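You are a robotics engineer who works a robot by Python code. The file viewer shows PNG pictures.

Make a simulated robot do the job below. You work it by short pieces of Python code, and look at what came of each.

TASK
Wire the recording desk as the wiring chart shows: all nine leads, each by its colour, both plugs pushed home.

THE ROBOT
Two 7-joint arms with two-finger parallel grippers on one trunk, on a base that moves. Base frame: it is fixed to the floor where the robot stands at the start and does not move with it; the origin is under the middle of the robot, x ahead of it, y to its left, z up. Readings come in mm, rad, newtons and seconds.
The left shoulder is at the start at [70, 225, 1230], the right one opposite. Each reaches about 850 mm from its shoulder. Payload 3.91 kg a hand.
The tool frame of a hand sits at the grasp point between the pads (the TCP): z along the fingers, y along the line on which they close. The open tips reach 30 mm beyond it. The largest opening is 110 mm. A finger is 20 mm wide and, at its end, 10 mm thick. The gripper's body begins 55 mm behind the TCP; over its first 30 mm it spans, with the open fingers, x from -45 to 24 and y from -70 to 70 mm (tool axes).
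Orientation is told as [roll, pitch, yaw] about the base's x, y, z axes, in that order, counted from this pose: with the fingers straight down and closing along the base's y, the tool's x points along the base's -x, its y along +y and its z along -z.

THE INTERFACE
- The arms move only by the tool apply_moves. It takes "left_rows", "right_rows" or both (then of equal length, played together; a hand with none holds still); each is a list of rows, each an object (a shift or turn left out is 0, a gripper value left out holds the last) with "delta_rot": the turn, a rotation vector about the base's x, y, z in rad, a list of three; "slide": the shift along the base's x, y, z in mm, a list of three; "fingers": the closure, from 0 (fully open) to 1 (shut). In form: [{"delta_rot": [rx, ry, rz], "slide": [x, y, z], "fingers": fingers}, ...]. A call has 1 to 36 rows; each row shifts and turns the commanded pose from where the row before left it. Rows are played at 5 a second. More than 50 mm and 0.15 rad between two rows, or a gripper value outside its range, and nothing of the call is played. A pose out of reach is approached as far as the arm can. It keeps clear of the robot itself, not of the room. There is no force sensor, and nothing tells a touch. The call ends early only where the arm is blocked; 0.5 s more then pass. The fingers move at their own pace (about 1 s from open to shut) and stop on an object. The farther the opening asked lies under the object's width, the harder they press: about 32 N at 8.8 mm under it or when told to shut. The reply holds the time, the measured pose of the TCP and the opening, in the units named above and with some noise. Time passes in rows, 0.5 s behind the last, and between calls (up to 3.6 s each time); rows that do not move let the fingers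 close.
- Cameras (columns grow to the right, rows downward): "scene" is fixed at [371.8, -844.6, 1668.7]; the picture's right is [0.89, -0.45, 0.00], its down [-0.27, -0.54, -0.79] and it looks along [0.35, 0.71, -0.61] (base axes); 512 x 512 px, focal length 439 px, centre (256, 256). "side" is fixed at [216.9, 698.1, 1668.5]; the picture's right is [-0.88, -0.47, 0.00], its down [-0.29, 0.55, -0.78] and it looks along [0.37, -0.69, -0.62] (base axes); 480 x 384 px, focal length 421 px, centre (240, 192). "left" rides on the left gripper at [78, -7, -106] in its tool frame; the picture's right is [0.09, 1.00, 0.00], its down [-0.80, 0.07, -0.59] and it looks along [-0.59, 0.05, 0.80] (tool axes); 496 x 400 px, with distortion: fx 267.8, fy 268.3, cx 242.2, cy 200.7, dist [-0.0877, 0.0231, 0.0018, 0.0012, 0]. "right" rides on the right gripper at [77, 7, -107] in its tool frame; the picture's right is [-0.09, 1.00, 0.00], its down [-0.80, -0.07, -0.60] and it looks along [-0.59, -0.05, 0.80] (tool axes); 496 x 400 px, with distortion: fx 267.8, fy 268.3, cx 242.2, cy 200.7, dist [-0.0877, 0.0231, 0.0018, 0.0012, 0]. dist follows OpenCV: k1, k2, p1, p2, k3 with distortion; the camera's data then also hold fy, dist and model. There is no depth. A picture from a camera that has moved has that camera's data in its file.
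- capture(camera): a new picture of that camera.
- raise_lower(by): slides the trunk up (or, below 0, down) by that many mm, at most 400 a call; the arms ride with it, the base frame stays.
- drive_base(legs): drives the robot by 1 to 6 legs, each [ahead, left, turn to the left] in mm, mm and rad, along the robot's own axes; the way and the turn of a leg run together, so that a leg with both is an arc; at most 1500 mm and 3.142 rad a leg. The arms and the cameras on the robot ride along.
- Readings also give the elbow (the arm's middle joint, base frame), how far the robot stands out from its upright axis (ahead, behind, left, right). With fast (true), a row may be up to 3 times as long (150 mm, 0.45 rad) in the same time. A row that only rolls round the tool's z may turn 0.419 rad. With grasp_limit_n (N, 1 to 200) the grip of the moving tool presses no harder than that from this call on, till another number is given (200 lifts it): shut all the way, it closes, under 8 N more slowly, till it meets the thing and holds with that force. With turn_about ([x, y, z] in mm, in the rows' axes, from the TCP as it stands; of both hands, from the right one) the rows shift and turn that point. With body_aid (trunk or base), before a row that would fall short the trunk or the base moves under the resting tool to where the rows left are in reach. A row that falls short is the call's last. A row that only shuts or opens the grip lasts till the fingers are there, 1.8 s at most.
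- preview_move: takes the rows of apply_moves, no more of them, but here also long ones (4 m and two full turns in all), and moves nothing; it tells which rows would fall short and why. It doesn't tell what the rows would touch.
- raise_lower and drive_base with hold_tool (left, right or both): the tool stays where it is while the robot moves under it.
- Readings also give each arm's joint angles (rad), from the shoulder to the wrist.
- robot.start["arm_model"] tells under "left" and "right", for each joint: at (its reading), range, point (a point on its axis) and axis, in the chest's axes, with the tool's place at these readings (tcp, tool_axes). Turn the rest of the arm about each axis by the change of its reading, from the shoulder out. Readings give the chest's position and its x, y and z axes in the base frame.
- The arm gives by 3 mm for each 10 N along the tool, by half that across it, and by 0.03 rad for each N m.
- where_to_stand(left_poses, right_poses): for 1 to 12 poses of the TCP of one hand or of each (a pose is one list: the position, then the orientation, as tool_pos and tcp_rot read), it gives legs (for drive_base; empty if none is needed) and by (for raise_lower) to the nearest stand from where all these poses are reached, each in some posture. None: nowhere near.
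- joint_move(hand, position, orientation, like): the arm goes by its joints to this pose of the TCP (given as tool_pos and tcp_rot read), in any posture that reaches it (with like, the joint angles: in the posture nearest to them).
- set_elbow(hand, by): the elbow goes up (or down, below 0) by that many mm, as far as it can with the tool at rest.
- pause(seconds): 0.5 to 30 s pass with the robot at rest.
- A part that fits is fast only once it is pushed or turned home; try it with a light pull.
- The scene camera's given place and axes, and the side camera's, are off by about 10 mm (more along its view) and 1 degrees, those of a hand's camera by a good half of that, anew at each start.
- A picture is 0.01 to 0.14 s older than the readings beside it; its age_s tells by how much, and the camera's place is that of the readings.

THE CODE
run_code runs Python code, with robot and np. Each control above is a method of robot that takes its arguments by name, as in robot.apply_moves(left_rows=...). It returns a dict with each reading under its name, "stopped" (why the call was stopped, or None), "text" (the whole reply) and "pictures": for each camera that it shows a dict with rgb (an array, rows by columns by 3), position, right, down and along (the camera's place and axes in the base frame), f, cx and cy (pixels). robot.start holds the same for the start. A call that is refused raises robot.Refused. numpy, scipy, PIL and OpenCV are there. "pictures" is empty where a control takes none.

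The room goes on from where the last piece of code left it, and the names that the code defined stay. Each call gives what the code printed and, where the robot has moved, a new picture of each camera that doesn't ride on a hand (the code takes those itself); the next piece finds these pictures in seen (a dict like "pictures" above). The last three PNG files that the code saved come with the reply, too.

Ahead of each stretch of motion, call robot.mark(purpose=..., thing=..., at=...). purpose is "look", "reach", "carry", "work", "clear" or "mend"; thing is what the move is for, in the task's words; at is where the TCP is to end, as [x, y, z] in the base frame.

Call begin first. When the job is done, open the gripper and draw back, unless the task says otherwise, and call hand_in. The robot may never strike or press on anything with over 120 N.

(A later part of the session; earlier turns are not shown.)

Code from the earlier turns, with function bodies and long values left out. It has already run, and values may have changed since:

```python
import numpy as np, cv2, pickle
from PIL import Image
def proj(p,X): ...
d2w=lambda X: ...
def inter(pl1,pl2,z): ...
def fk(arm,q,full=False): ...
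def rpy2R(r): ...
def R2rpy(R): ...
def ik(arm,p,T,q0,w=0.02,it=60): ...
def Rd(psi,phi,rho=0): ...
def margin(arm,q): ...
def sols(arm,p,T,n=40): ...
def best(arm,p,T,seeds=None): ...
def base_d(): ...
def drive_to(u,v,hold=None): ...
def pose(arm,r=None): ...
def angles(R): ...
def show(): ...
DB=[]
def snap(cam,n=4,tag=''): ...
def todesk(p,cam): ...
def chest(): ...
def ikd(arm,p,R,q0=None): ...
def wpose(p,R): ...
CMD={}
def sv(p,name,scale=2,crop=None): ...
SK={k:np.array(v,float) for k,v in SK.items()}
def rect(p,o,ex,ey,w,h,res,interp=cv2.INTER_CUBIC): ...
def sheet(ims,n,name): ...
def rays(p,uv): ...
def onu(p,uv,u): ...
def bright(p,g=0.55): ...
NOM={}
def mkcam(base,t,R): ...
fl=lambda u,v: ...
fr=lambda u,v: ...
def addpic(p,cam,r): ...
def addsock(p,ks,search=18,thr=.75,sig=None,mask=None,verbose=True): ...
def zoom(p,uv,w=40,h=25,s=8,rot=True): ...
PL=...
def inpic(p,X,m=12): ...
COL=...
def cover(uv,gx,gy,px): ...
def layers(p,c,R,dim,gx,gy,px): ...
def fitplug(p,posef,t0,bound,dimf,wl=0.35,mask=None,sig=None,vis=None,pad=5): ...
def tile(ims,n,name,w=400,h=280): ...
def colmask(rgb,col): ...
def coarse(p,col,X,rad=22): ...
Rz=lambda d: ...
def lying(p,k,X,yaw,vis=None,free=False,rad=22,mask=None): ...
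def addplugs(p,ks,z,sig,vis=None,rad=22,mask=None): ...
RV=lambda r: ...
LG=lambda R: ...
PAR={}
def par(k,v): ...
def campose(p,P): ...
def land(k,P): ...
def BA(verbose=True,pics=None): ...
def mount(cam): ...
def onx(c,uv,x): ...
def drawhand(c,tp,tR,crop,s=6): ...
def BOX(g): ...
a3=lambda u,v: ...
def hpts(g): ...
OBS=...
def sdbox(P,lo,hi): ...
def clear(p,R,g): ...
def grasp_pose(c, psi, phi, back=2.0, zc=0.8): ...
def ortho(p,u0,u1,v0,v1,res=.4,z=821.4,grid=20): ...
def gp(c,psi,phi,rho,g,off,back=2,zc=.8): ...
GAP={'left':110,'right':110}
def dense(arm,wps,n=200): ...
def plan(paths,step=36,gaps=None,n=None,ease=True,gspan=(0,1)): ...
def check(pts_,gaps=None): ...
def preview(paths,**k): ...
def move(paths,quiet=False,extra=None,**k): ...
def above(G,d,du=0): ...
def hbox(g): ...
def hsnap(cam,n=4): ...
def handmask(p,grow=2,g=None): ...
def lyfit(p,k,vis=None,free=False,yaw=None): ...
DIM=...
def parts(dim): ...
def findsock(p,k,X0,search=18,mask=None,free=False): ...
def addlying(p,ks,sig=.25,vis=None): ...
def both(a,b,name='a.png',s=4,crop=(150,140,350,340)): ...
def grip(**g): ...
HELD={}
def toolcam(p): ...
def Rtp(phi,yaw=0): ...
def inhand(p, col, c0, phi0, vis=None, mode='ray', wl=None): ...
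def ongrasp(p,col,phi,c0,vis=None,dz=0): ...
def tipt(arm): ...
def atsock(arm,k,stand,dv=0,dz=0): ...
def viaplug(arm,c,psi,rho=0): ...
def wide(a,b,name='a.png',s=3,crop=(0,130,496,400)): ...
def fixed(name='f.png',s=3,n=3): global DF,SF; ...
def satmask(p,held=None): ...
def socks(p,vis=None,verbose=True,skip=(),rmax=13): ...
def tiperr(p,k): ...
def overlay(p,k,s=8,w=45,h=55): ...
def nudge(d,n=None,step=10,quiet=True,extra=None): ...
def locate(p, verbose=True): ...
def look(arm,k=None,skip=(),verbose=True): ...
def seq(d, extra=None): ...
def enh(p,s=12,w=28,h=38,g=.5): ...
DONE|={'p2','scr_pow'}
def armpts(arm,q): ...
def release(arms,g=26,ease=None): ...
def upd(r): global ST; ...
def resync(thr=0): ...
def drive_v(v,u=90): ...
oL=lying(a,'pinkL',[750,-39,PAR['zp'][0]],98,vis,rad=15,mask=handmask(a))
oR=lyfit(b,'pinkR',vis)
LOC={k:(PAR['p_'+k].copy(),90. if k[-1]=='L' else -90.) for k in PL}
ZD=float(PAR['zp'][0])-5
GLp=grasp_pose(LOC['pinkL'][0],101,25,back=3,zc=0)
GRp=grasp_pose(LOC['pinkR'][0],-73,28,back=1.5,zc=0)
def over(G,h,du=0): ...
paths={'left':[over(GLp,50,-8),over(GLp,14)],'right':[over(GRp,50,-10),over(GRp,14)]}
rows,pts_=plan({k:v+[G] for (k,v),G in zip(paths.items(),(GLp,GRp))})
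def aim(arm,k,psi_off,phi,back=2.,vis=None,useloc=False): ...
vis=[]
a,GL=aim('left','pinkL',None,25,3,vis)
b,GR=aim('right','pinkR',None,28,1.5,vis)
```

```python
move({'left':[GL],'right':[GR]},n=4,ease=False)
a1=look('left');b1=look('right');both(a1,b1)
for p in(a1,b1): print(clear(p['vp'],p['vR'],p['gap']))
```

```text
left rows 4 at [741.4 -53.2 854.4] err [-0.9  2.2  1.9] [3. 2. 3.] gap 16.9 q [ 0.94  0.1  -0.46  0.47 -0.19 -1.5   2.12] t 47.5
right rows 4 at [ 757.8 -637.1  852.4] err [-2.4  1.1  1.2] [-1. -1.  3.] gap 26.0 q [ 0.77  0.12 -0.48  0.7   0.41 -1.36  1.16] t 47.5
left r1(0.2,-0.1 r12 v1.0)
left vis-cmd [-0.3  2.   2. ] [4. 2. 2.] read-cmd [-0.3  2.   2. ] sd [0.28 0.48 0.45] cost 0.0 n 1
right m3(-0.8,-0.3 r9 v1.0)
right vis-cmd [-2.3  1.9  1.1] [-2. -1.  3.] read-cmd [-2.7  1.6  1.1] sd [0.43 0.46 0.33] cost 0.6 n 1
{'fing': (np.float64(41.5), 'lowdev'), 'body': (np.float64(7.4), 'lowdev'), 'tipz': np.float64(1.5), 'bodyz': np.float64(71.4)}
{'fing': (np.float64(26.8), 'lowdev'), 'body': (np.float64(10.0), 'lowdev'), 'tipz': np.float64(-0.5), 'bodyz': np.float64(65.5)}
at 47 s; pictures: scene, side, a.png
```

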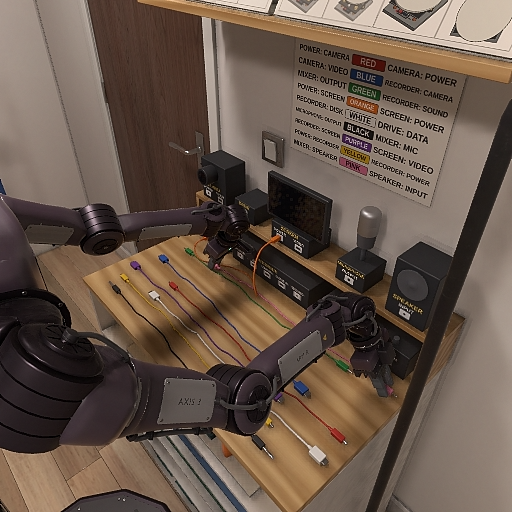

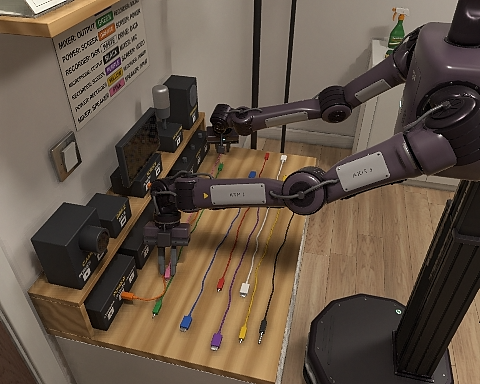

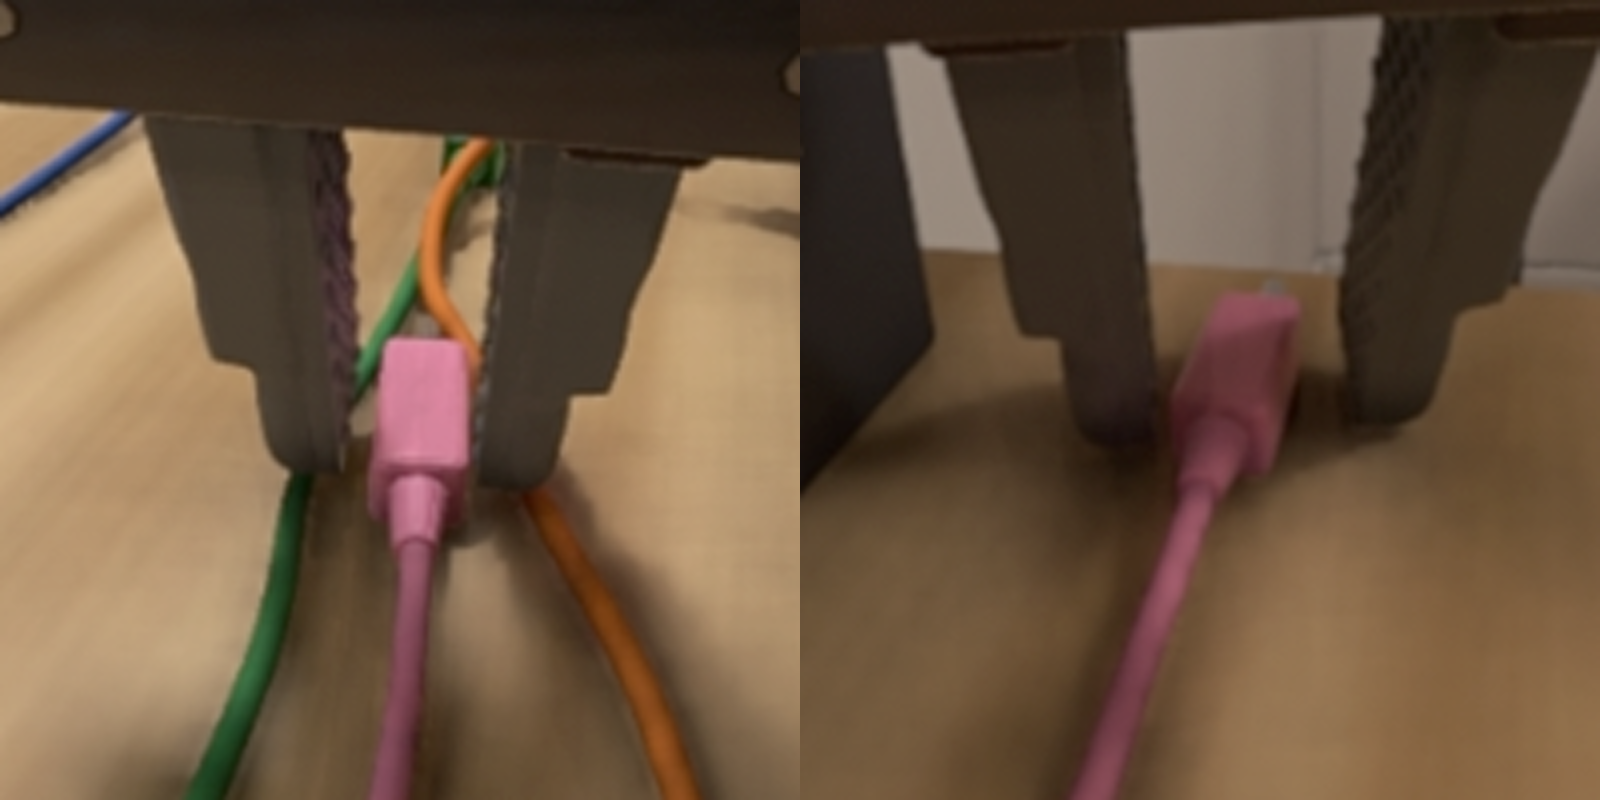

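```python
grip(left=0,right=0)
a2=look('left');b2=look('right');vis=[]
for p,phi in((a2,25),(b2,28)):
    c0=(np.r_[LOC['pinkL' if p is a2 else 'pinkR'][0],PAR['zp'][0]]-p['vp'])@p['vR'];c0[1]=0;print(c0)
    ongrasp(p,'pink',phi,c0,vis)
both(a2,b2);tile(vis,2,'b.png',300,460)
```

```text
left gap 12.1 err [-0.4  2.1  1.9] t 48.2
right gap 11.8 err [-2.1  1.2  1. ] t 48.2
left r1(0.6,0.3 r12 v1.0)
left vis-cmd [0.1 1.6 2.1] [5. 3. 3.] read-cmd [0.  2.  2.5] sd [0.27 0.49 0.44] cost 0.7 n 1
right m3(-0.9,-0.4 r10 v1.0)
right vis-cmd [-1.9  2.   0.9] [-2. -0.  3.] read-cmd [-2.4  1.6  0.9] sd [0.43 0.46 0.33] cost 0.7 n 1
[-0.512  0.    31.21 ]
left centre in tool [ 0.23  0.43 30.86] yaw 0.3 rms 12.5 depth change -0.64
[ 0.599  0.    28.687]
right centre in tool [ 3.07 -1.13 27.37] yaw -1.5 rms 5.8 depth change -2.37
at 48 s; pictures: scene, side, a.png, b.png
```

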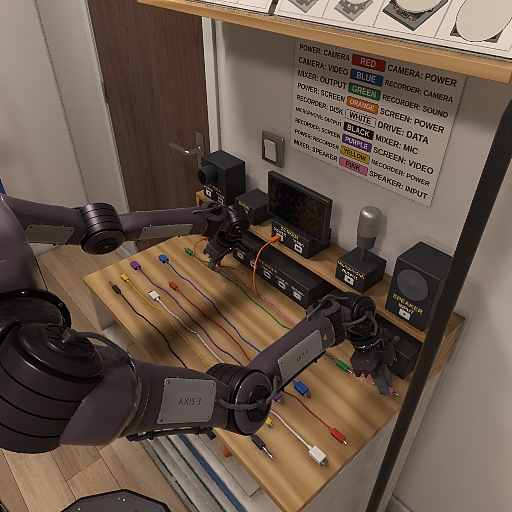

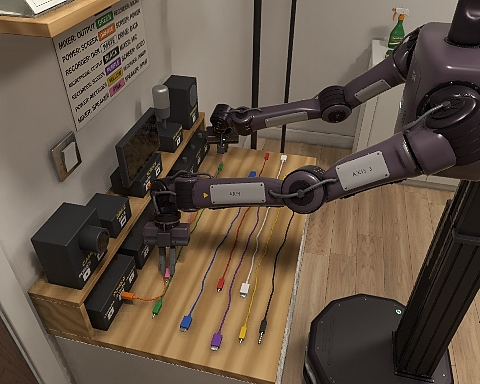

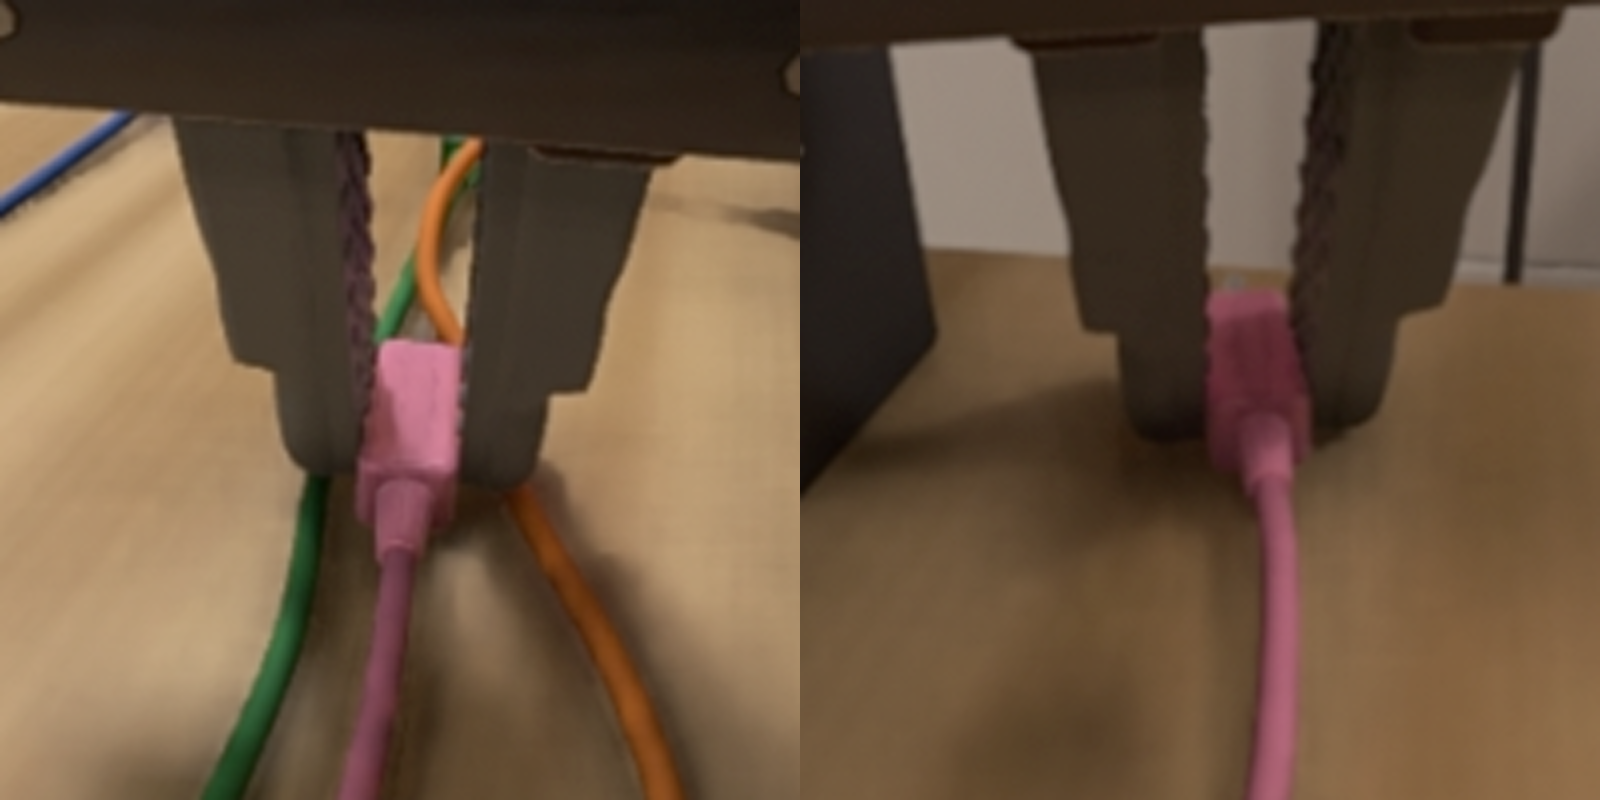

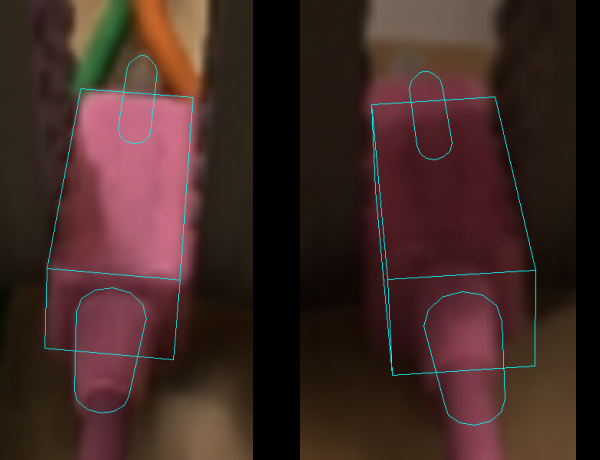

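```python
def frontedge(p,c,phi,col,plot=None):
    cam=toolcam(p);R=Rtp(phi);W=DIM[COL[col]][1]/2-2.2
    s=np.arange(4,28,.1);ys=np.linspace(-W,W,13);G=np.stack(np.meshgrid(s,ys,indexing='ij'),-1)
    P=np.concatenate([G,np.full(G.shape[:2]+(1,),4.7)],-1).reshape(-1,3)@R.T+c;uv=proj(cam,P).reshape(len(s),len(ys),2).astype(np.float32)
    I=cv2.remap(p['rgb'].astype(np.float32),uv[...,0],uv[...,1],cv2.INTER_CUBIC)
    if COL[col] in('bar','jack','big'): I=np.concatenate([I[:,:4],I[:,-4:]],1) if COL[col]=='jack' else I
    I=I.mean(1);ch=I/(I.sum(1,keepdims=True)+10);lum=np.log(I.sum(1)+30)
    k=12;g=np.linalg.norm(ch[2*k:]-ch[:-2*k],axis=1)*(1 if col not in('black','white') else .5)+(.03 if col not in('black','white') else .2)*abs(lum[2*k:]-lum[:-2*k])
    sm=s[k:-k];g=g*((sm>9)&(sm<21));i=g.argmax()+k
    A=I[i-26:i-17].mean(0);B=I[i+17:i+26].mean(0);al=(I-B)@(A-B)/((A-B)@(A-B))
    se=s[i-17]+np.clip(al[i-17:i+17],0,1).sum()*.1
    return se
for p in DB:
    if p['cam'] in NOM and p.get('gap',99)<13 and p['i']<a2['i']-8:
        c,phi=(np.array([-1.46,.09,30.78]),20) if p['cam']=='left' else (np.array([-3.46,-.1,29.64]),16)
        print(p['cam'][0],p['i'],round(frontedge(p,c,phi,'orange'),2),end='; ')
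print()
for p in(a2,b2): h=HELD[p['cam']];print(frontedge(p,h['c']*[1,0,1],h['phi'],'pink'))
```

```text
l 14 15.26; r 15 15.11; l 16 14.85; r 17 14.87; l 20 15.33; r 21 14.94; l 22 15.29; r 23 14.85; l 24 15.34; r 25 15.18; l 26 15.38; r 27 15.1; l 28 15.41; r 29 15.23; l 30 15.34; l 31 15.39; r 32 15.13; r 34 15.21; 
14.71294534206387
19.9591661214828
at 48 s; pictures: none, as the robot has not moved
```

```python
for i,k,phi in((28,'p2',20),(30,'p2',20),(31,'p2',20),(32,'scr_pow',16),(34,'scr_pow',16)):
    p=DB[i];c=(SK[k]-[15,0,0]-p['vp'])@p['vR'];print(i,p['cam'],c.round(2),frontedge(p,c,angles(p['vR'])[1],'orange'))
```

```text
28 left [-1.57  0.   30.43] 14.70304763317105
30 left [-1.69  0.07 30.69] 14.848105287551848
31 left [-1.74  0.06 30.6 ] 14.842089533805815
32 right [-3.16 -0.31 29.23] 14.95239551067349
34 right [-3.33 -0.21 29.04] 14.887954902648893
at 48 s; pictures: none, as the robot has not moved
```

```python
YH={'left':.05,'right':-.25};S0E=14.85
def ongrasp(p,k,phi,dz=.3):
    col=k[:-1];arm=p['cam'];c=(np.r_[LOC[k][0],PAR['zp'][0]+dz]-p['vp'])@p['vR'];c[1]=YH[arm];tot=0
    for _ in range(2):
        d=frontedge(p,c,phi,col)-S0E;c=c+Rtp(phi)[:,0]*d;tot+=d
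    HELD[arm]=dict(col=col,c=c,phi=phi,yaw=0,ref=p);print(arm,k,'centre in tool',c.round(2),'shift',round(tot,2))
ongrasp(a2,'pinkL',25);ongrasp(b2,'pinkR',28)
Image.fromarray(np.hstack([overlay(a2,'r1'),overlay(b2,'m3')])).save('a.png')
print(ortho.__name__);Image.fromarray(np.vstack([ortho(SF,600,830,-420,130,.5,ZD+2),ortho(DF,600,830,-420,130,.5,ZD+2)])).save('b.png')
```

```text
left pinkL centre in tool [ 0.62  0.05 30.35] shift -1.4
right pinkR centre in tool [-1.15 -0.25 29.28] shift 1.82
ortho
Traceback (most recent call last):
  File "code57", line 10, in <module>
    print(ortho.__name__);Image.fromarray(np.vstack([ortho(SF,600,830,-420,130,.5,ZD+2),ortho(DF,600,830,-420,130,.5,ZD+2)])).save('b.png')
                                                     ~~~~~^^^^^^^^^^^^^^^^^^^^^^^^^^^^^
  File "code26", line 5, in ortho
    y=int((u1-u)/res);im[y,::4]=255;cv2.putText(im,str(u),(2,y-2),0,.4,(255,255,255))
                      ~~^^^^^^^
IndexError: index 460 is out of bounds for axis 0 with size 460
at 48 s; pictures: a.png
```

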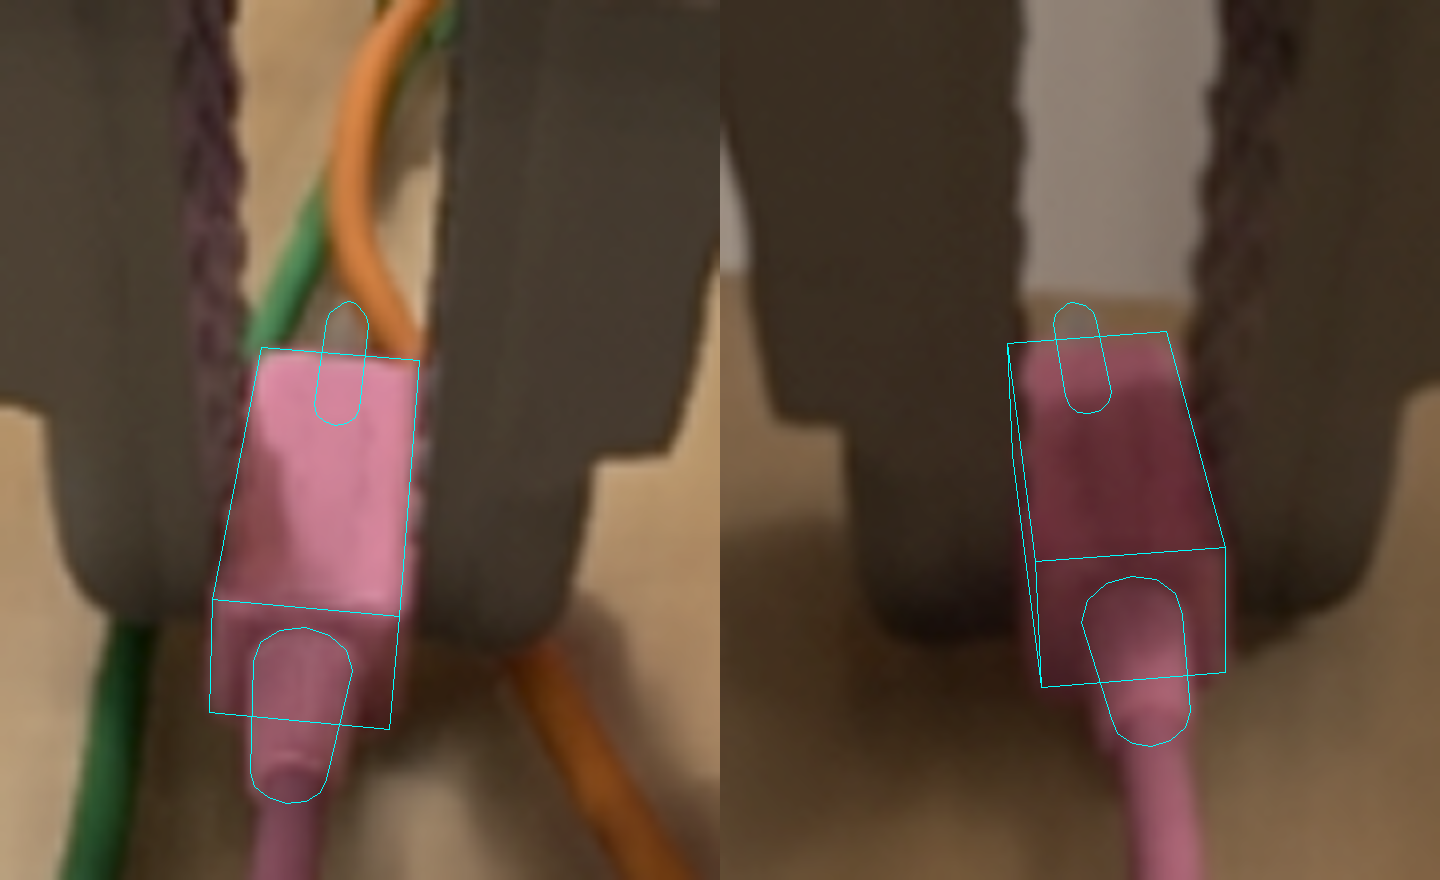

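```python
def ortho(p,u0,u1,v0,v1,res=.4,z=823.5,grid=20):
    im=rect(p,[(u0+u1)/2,(v0+v1)/2,z],[0,-1,0],[-1,0,0],v1-v0,u1-u0,res).copy()
    for u in range(int(np.ceil(u0/grid))*grid,int(u1),grid):
        y=min(int((u1-u)/res),im.shape[0]-1);im[y,::5]=255;cv2.putText(im,str(u),(2,y-2),0,.4,(255,255,255))
    for v in range(int(np.ceil(v0/grid))*grid+0,int(v1)+1,grid):
        x=min(int((v1-v)/res),im.shape[1]-1);im[::5,x]=255
        if v%(2*grid)==0: cv2.putText(im,str(v),(x+2,12),0,.4,(255,255,255))
    return im
GAP.update(left=12,right=12)
PRf=atsock('right','m3',10)
paths={'left':[viaplug('left',[733,-48,855],97),viaplug('left',[660,-95,880],65),viaplug('left',[595,-200,905],30),viaplug('left',[610,-320,990],5)],
       'right':[viaplug('right',[758,-640,845],-68),viaplug('right',[757,-622,856],-35),atsock('right','m3',20),PRf]}
rows,pts_=plan(paths,step=30);check(pts_)
rows2,_=plan({'right':paths['right']+[atsock('right','m3',-25)]});t=robot.preview_move(**rows)['text'];print(t,robot.preview_move(**rows2)['text'])
robot.mark(purpose='carry',thing='pink lead',at=d2w(PRf[0]).tolist())
if t.startswith('every'):
    move(paths,step=30)
    b=look('right','m3');a=look('left');wide(a,b);fixed()
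```

```text
left 22 fing (np.float64(43.6), 'lowdev') body (np.float64(7.0), 'lowdev') tipz -0.5 bodyz 69.7
right 22 fing (np.float64(30.3), 'lowdev') body (np.float64(7.2), 'lowdev') tipz -1.5 bodyz 64.7
every row is in reach every row is in reach
left rows 22 at [ 598.1 -319.4 1018.7] err [0.3 1.7 0.9] [-1. -4. -3.] gap 12.1 q [ 0.36  0.02 -0.59  1.87 -0.21 -1.82  0.87] t 54.5
right rows 22 at [ 758.8 -607.5  875.3] err [-2.   1.9 -0.3] [-3. -0. -5.] gap 11.8 q [ 0.46  0.16  0.01  1.2  -0.37 -1.14  0.35] t 54.5
right m1(0.6,-0.4 r6 v1.0) m2(0.5,-0.4 r7 v1.0) m3(0.3,-0.5 r4 v0.2)
right vis-cmd [-2.1  1.3 -0.6] [-2. -1. -5.] read-cmd [-2.3  1.7 -0.9] sd [0.32 0.17 0.21] cost 1.1 n 3
right m3 tip [-12.03   1.02  -0.59] axis [-0.2  0.1]
left p1(-0.1,1.1 r4 v0.9) p3(0.1,1.1 r4 v1.0) r1(0.2,1.0 r5 v1.0) r2(0.2,0.9 r6 v1.0) r3(0.3,0.9 r6 v0.5) m1(0.9,0.8 r5 v1.0) m2(1.1,0.7 r5 v1.0) m3(1.2,0.7 r7 v1.0)
left vis-cmd [0.2 1.6 0.9] [-1. -3. -4.] read-cmd [0.7 2.1 1.1] sd [0.25 0.3  0.3 ] cost 2.2 n 8
at 54 s; pictures: scene, side, a.png, f.png
```

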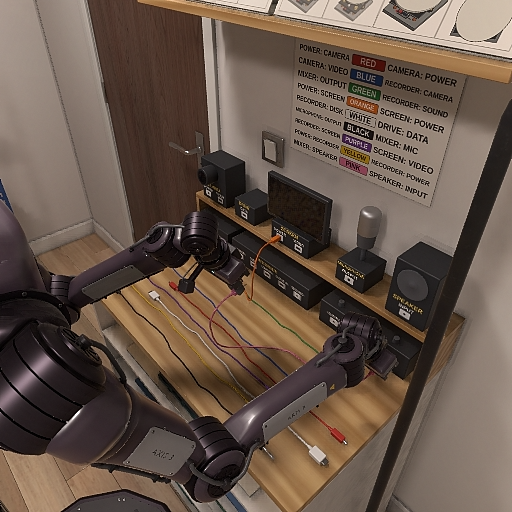

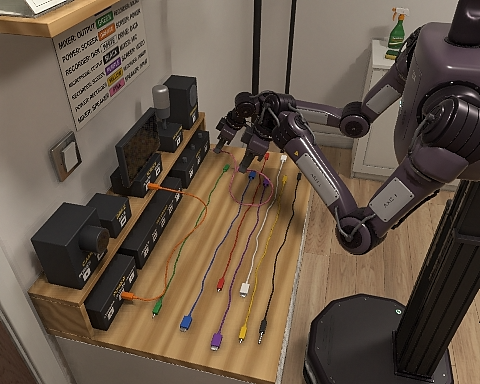

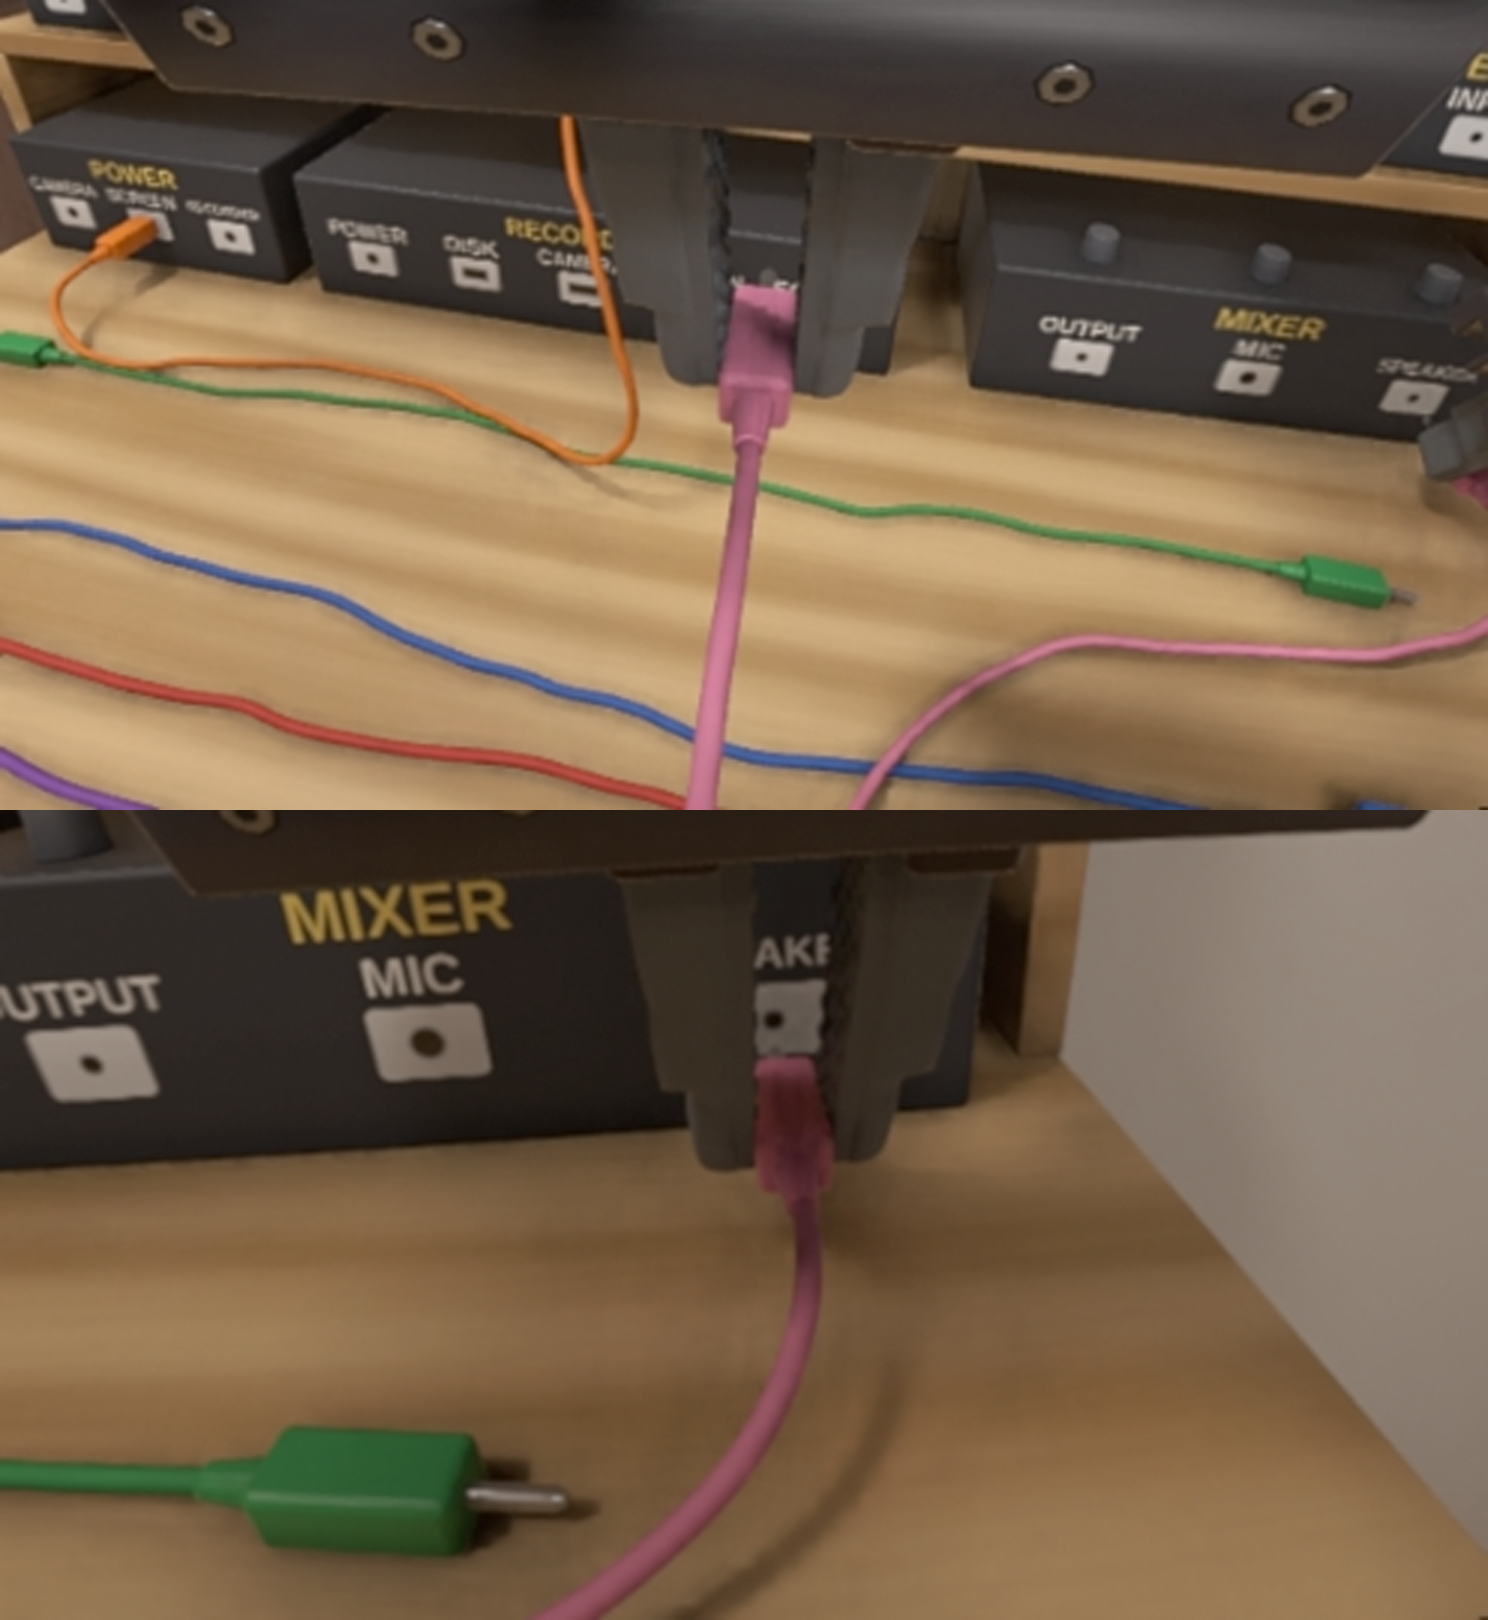

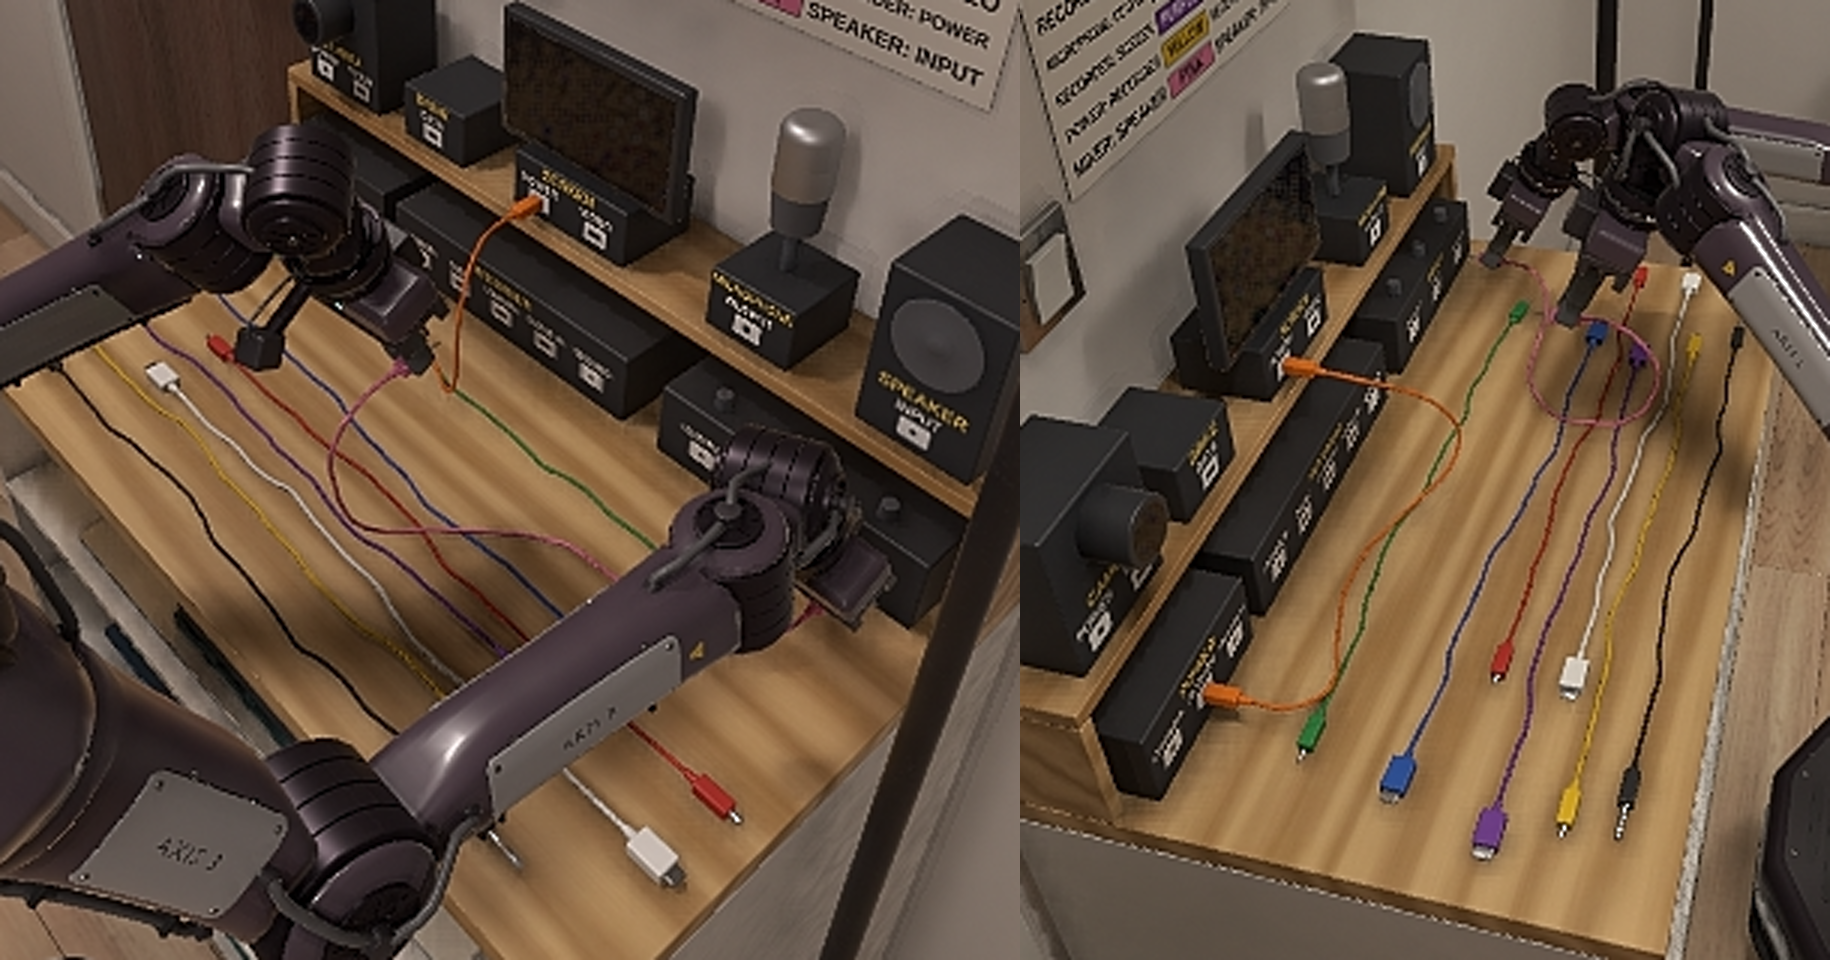

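```python
def slip(p):
    h=HELD[p['cam']];return round(frontedge(p,h['c'],h['phi'],h['col'])-S0E,2)
def pinlen(arm): return DIM[COL[HELD[arm]['col']]][3]
def closein(jobs,ps,stand=2.):
    seq({arm:[(np.array([-stand,0,0])-ps[arm]['err'])*w for w in(.6,.4)] for arm in jobs})
    out={arm:look(arm,k,[k],False) for arm,k in jobs.items()}
    return out
def start(jobs,ps,depth=5):
    d={}
    for arm in jobs:
        e=ps[arm]['err'];pre=max(0,-e[0]-1.5);rest=depth-e[0]-pre
        d[arm]=[[pre,-e[1],-e[2]],[rest/2,0,0],[rest/2,0,0]]
    seq(d);out={arm:look(arm,k,[k],False) for arm,k in jobs.items()}
    for arm,p in out.items(): print(arm,'slip',slip(p),'lag',(p['vp']-p['cmd'][0]).round(1),(LG(p['vR']@p['cmd'][1].T)*1000).round(0))
    return out
def home(jobs,ps,over=4.):
    d={}
    for arm in jobs:
        e=ps[arm]['err'];rest=pinlen(arm)+over-e[0];n=max(2,int(np.ceil(rest/4.5)));d[arm]=[[rest/n,0,0]]*n
    seq(d);out={arm:look(arm,k,[k],False) for arm,k in jobs.items()}
    for arm,p in out.items(): print(arm,'HOME slip',slip(p),'lag',(p['vp']-p['cmd'][0]).round(1),(LG(p['vR']@p['cmd'][1].T)*1000).round(0))
    return out
def tug(jobs,d):
    seq({arm:[[-d[arm]/2,0,0]]*2 for arm in jobs});out={arm:look(arm,k,[k],False) for arm,k in jobs.items()}
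    for arm,p in out.items(): print(arm,'TUG slip',slip(p),'lag',(p['vp']-p['cmd'][0]).round(1),(LG(p['vR']@p['cmd'][1].T)*1000).round(0))
    return out
def ov(jobs,ps,name='a.png'): Image.fromarray(np.hstack([overlay(ps[arm],k) for arm,k in jobs.items()])).save(name)
print('slip',slip(b),slip(a))
J={'right':'m3'};robot.mark(purpose='work',thing='pink lead',at=d2w(atsock('right','m3',-14)[0]).tolist())
ps=closein(J,{'right':b});im1=overlay(ps['right'],'m3');p0=ps['right'];print((p0['vp']-p0['cmd'][0]).round(1),slip(p0))
ps=start(J,ps);Image.fromarray(np.hstack([im1,overlay(ps['right'],'m3')])).save('a.png')
```

```text
slip 1.83 0.53
right m3 tip [-1.21 -0.25  0.73] axis [-0.2  0.1]
[-1.3  1.   0.1] -0.21
right m3 tip [4.12 0.02 0.06] axis [-0.2  0.1]
right slip 0.05 lag [-2.2  1.   0.1] [-3. -2. -4.]
at 56 s; pictures: scene, side, a.png
```

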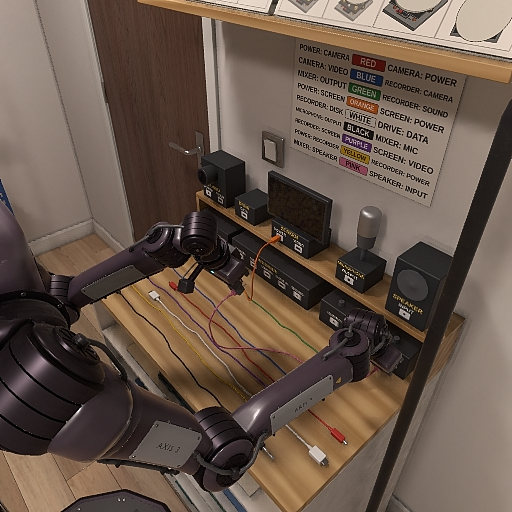

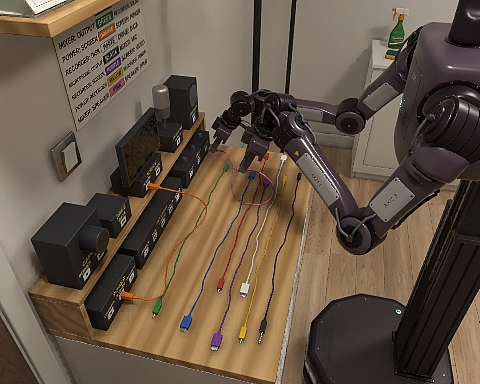

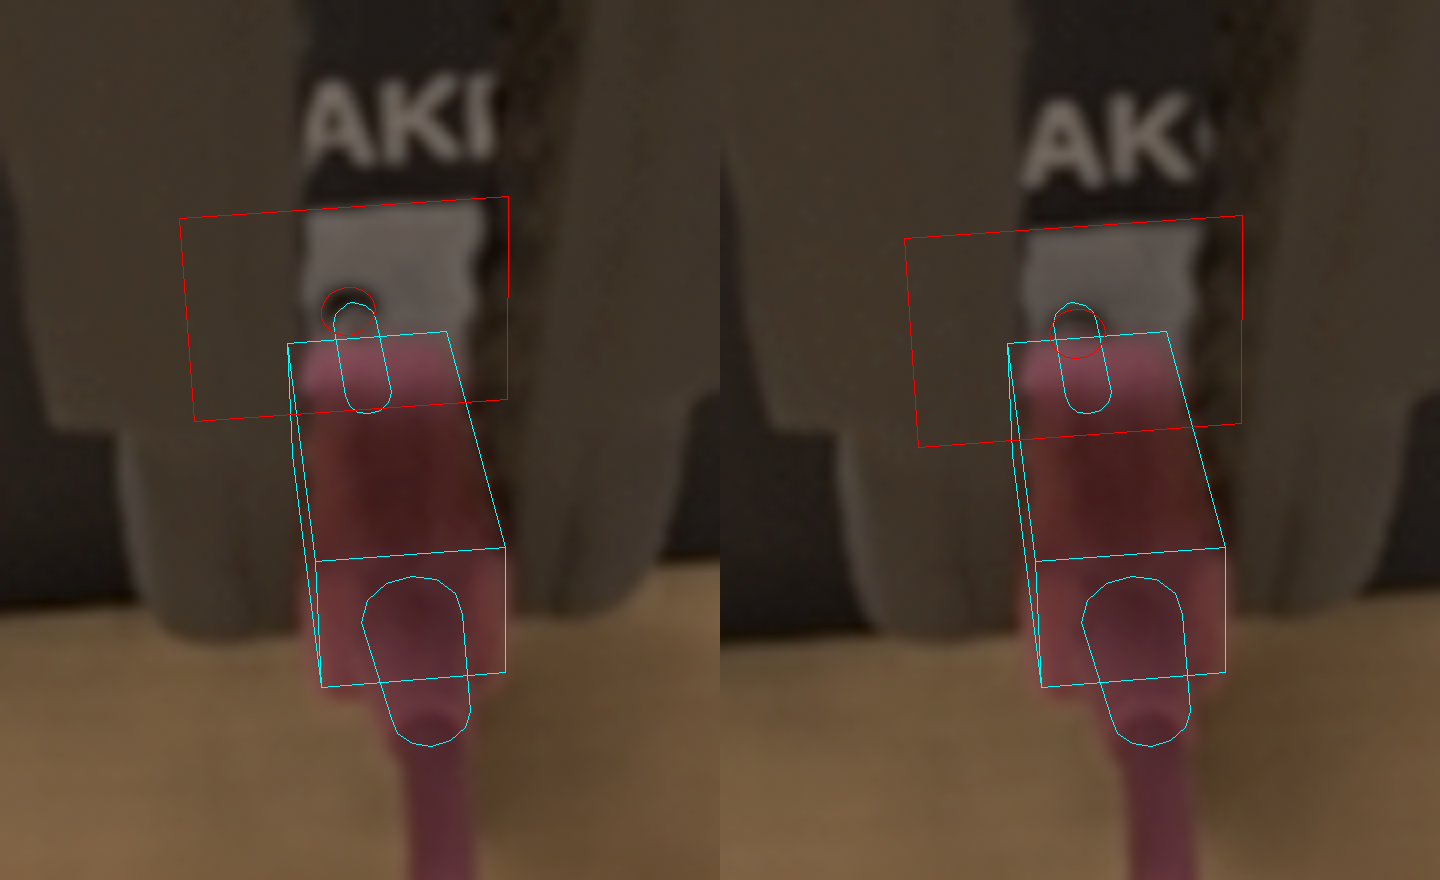

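```python
ps=home(J,ps);im1=overlay(ps['right'],'m3')
if ps['right']['err'][0]>pinlen('right')-1.2:
    ps=tug(J,{'right':6.0})
Image.fromarray(np.hstack([im1,overlay(ps['right'],'m3')])).save('a.png')
```

```text
right m3 tip [15.01 -0.1   0.18] axis [-0.3 -0.3]
right HOME slip -0.1 lag [-4.8  1.   0.6] [-4.  6. -6.]
right m3 tip [15.47  0.11  0.01] axis [-0.2  0.2]
right TUG slip -0.12 lag [ 1.5  1.2 -0. ] [-3. -4. -5.]
at 58 s; pictures: scene, side, a.png
```

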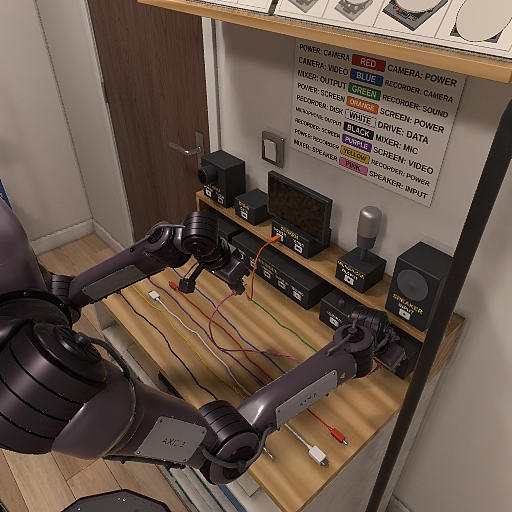

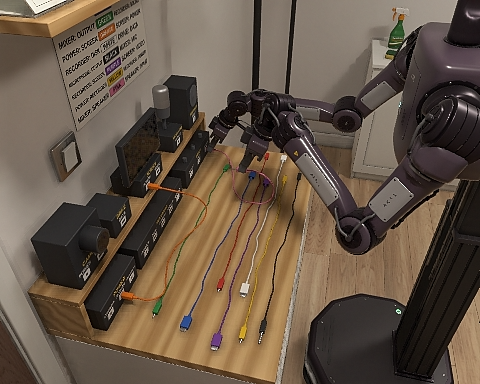

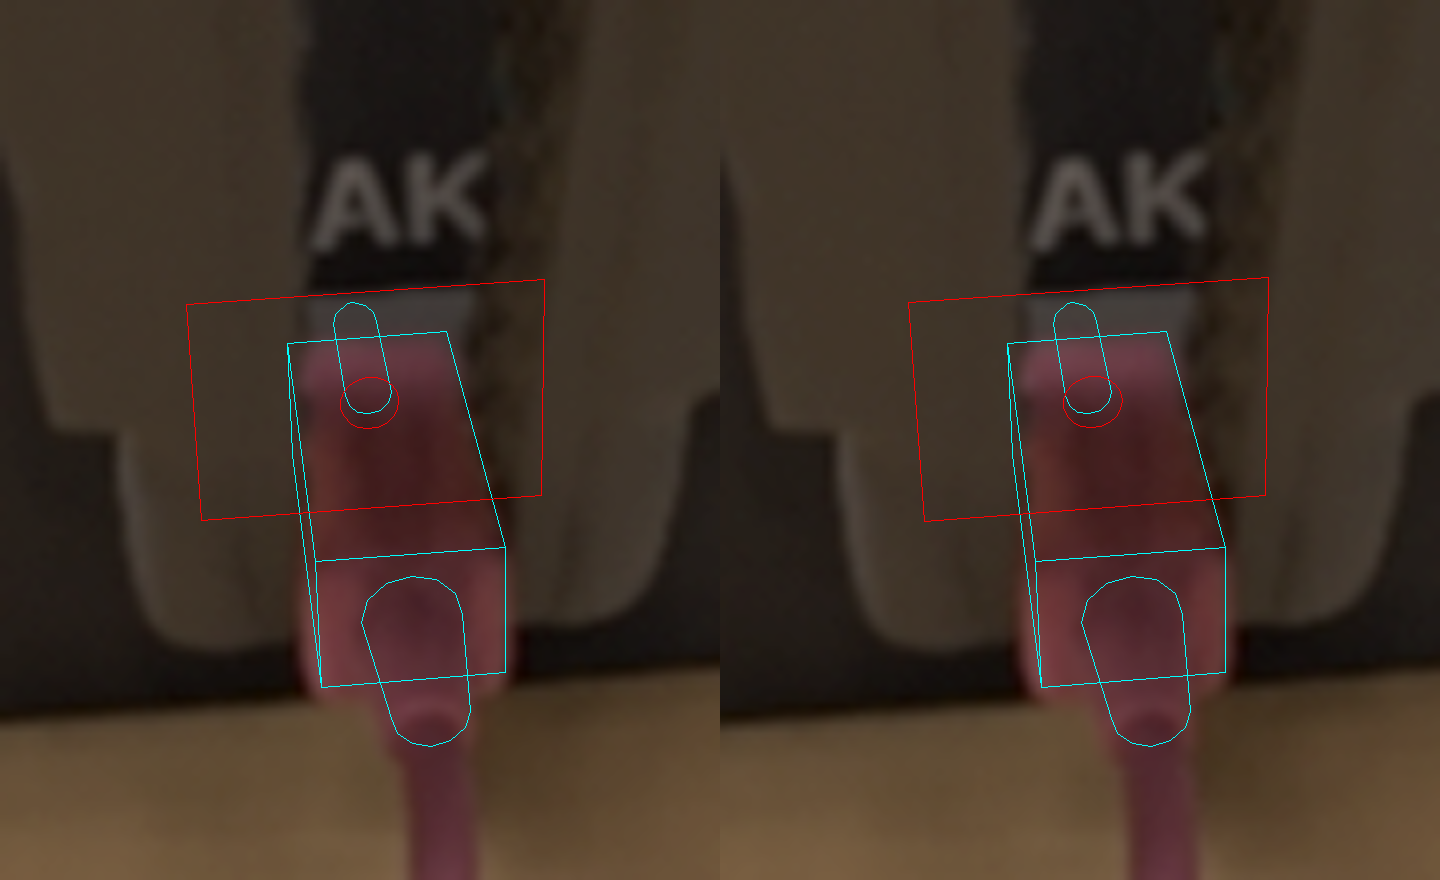

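```python
DONE.add('m3')
robot.mark(purpose='clear',thing='pink lead',at=d2w([540,-590,1070]).tolist())
release(['right'],26,{'right':[2.5,0,0]})
paths={'right':[above(CMD['right'],40),(np.array([660,-610,990]),Rd(-5,28)),(np.array([545,-590,1070]),Rd(-20,28))],'left':[viaplug('left',[620,-345,1110],0)]}
rows,pts_=plan(paths);check(pts_);t=robot.preview_move(**rows)['text'];print(t)
if t.startswith('every'):
    move(paths)
    print(clear(CMD['right'][0]+[0,-240,0],CMD['right'][1],26),[clear(CMD['right'][0]+[0,-d,0],CMD['right'][1],26)['body'] for d in(100,150,200)])
    robot.mark(purpose='carry',thing='pink lead',at=d2w(atsock('left','spk',10)[0]).tolist())
    drive_v(-575);show();fixed()
```

```text
right gap 25.7
right 11 fing (np.float64(3.9), 'lowdev') body (np.float64(39.3), 'shelf') tipz 22.7 bodyz 88.9
left 11 fing (np.float64(217.0), 'lowdev') body (np.float64(213.6), 'wshelf') tipz 164.8 bodyz 235.0
left hand would fall short: row 9, 10, 11 (row 9: joint 6 at its end (1 is at the shoulder); short by 10.0 mm and 0.0 rad; another posture of the arm reaches the last pose; with body_aid the robot looks for a place from which the rows are in reach)
right hand would fall short: row 11 (row 11: joint 5, 7 at its end (1 is at the shoulder); short by 14.0 mm and 0.035 rad; the last pose is in reach with the trunk moved by 50.0 mm; with body_aid the robot looks for a place from which the rows are in reach)
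at 59 s; pictures: scene, side
```

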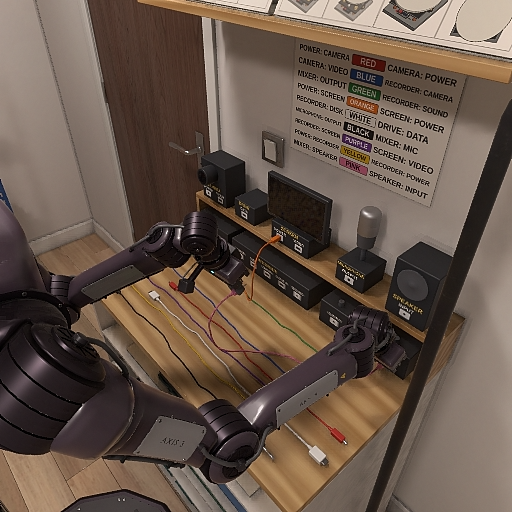

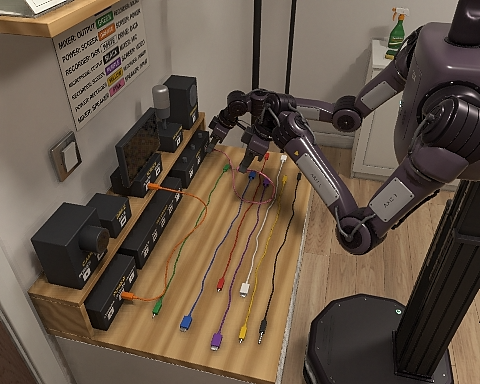

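```python
def viaplug(arm,c,psi,rho=0,dphi=0):
    h=HELD[arm];R=Rd(psi,h['phi']+dphi,rho);return np.array(c,float)-R@h['c'],R
def go(paths,**k):
    rows,pts_=plan(paths,**k);check(pts_,k.get('gaps'));t=robot.preview_move(**rows)['text']
    if not t.startswith('every'): print('NOT MOVED:',t);return False
    move(paths,**k);return True
paths={'right':[above(CMD['right'],40),(np.array([660,-610,975]),Rd(0,34)),(np.array([555,-590,1020]),Rd(0,45))],'left':[viaplug('left',[630,-345,1100],0,0,20)]}
if go(paths):
    print([clear(CMD['right'][0]+[0,-d,0],CMD['right'][1],26) for d in(100,150,240)])
    robot.mark(purpose='carry',thing='pink lead',at=d2w(atsock('left','spk',10)[0]).tolist())
    drive_v(-575);show();fixed()
```

```text
right 10 fing (np.float64(3.9), 'lowdev') body (np.float64(39.3), 'shelf') tipz 22.7 bodyz 88.9
left 10 fing (np.float64(217.0), 'lowdev') body (np.float64(245.8), 'screen') tipz 164.8 bodyz 235.0
right rows 10 at [ 554.2 -587.9 1020.2] err [-0.8  2.1  0.2] [ 1. -3. -2.] gap 25.7 q [-0.22 -0.12  0.29  2.35 -0.69 -1.29  0.42] t 62.1
left rows 10 at [ 608.8 -344.5 1121.7] err [-0.2  0.6 -0.2] [-0. -1. -2.] gap 12.1 q [ 0.58  0.13 -0.76  2.01 -0.24 -1.77  1.  ] t 62.1
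[{'fing': (np.float64(63.1), 'pole'), 'body': (np.float64(100.6), 'pole'), 'tipz': np.float64(170.1), 'bodyz': np.float64(192.0)}, {'fing': (np.float64(61.7), 'pole'), 'body': (np.float64(99.9), 'pole'), 'tipz': np.float64(170.1), 'bodyz': np.float64(192.0)}, {'fing': (np.float64(77.6), 'pole'), 'body': (np.float64(110.0), 'pole'), 'tipz': np.float64(170.1), 'bodyz': np.float64(192.0)}]
base (array([  91.072, -567.899]), 0.255)
left [ 609.5 -577.2 1122.5] [-0.36 44.98 -0.04] gap 12.1 q [ 0.58  0.13 -0.76  2.01 -0.24 -1.77  1.  ] elb [ 337. -320. 1049.]
right [ 553.6 -823.3 1019.7] [-0.35 45.15  0.08] gap 25.7 q [-0.22 -0.12  0.29  2.35 -0.69 -1.29  0.42] elb [ 113. -762.  993.]
t 64.5 chest [  94. -571. 1290.]
at 64 s; pictures: scene, side, f.png
```

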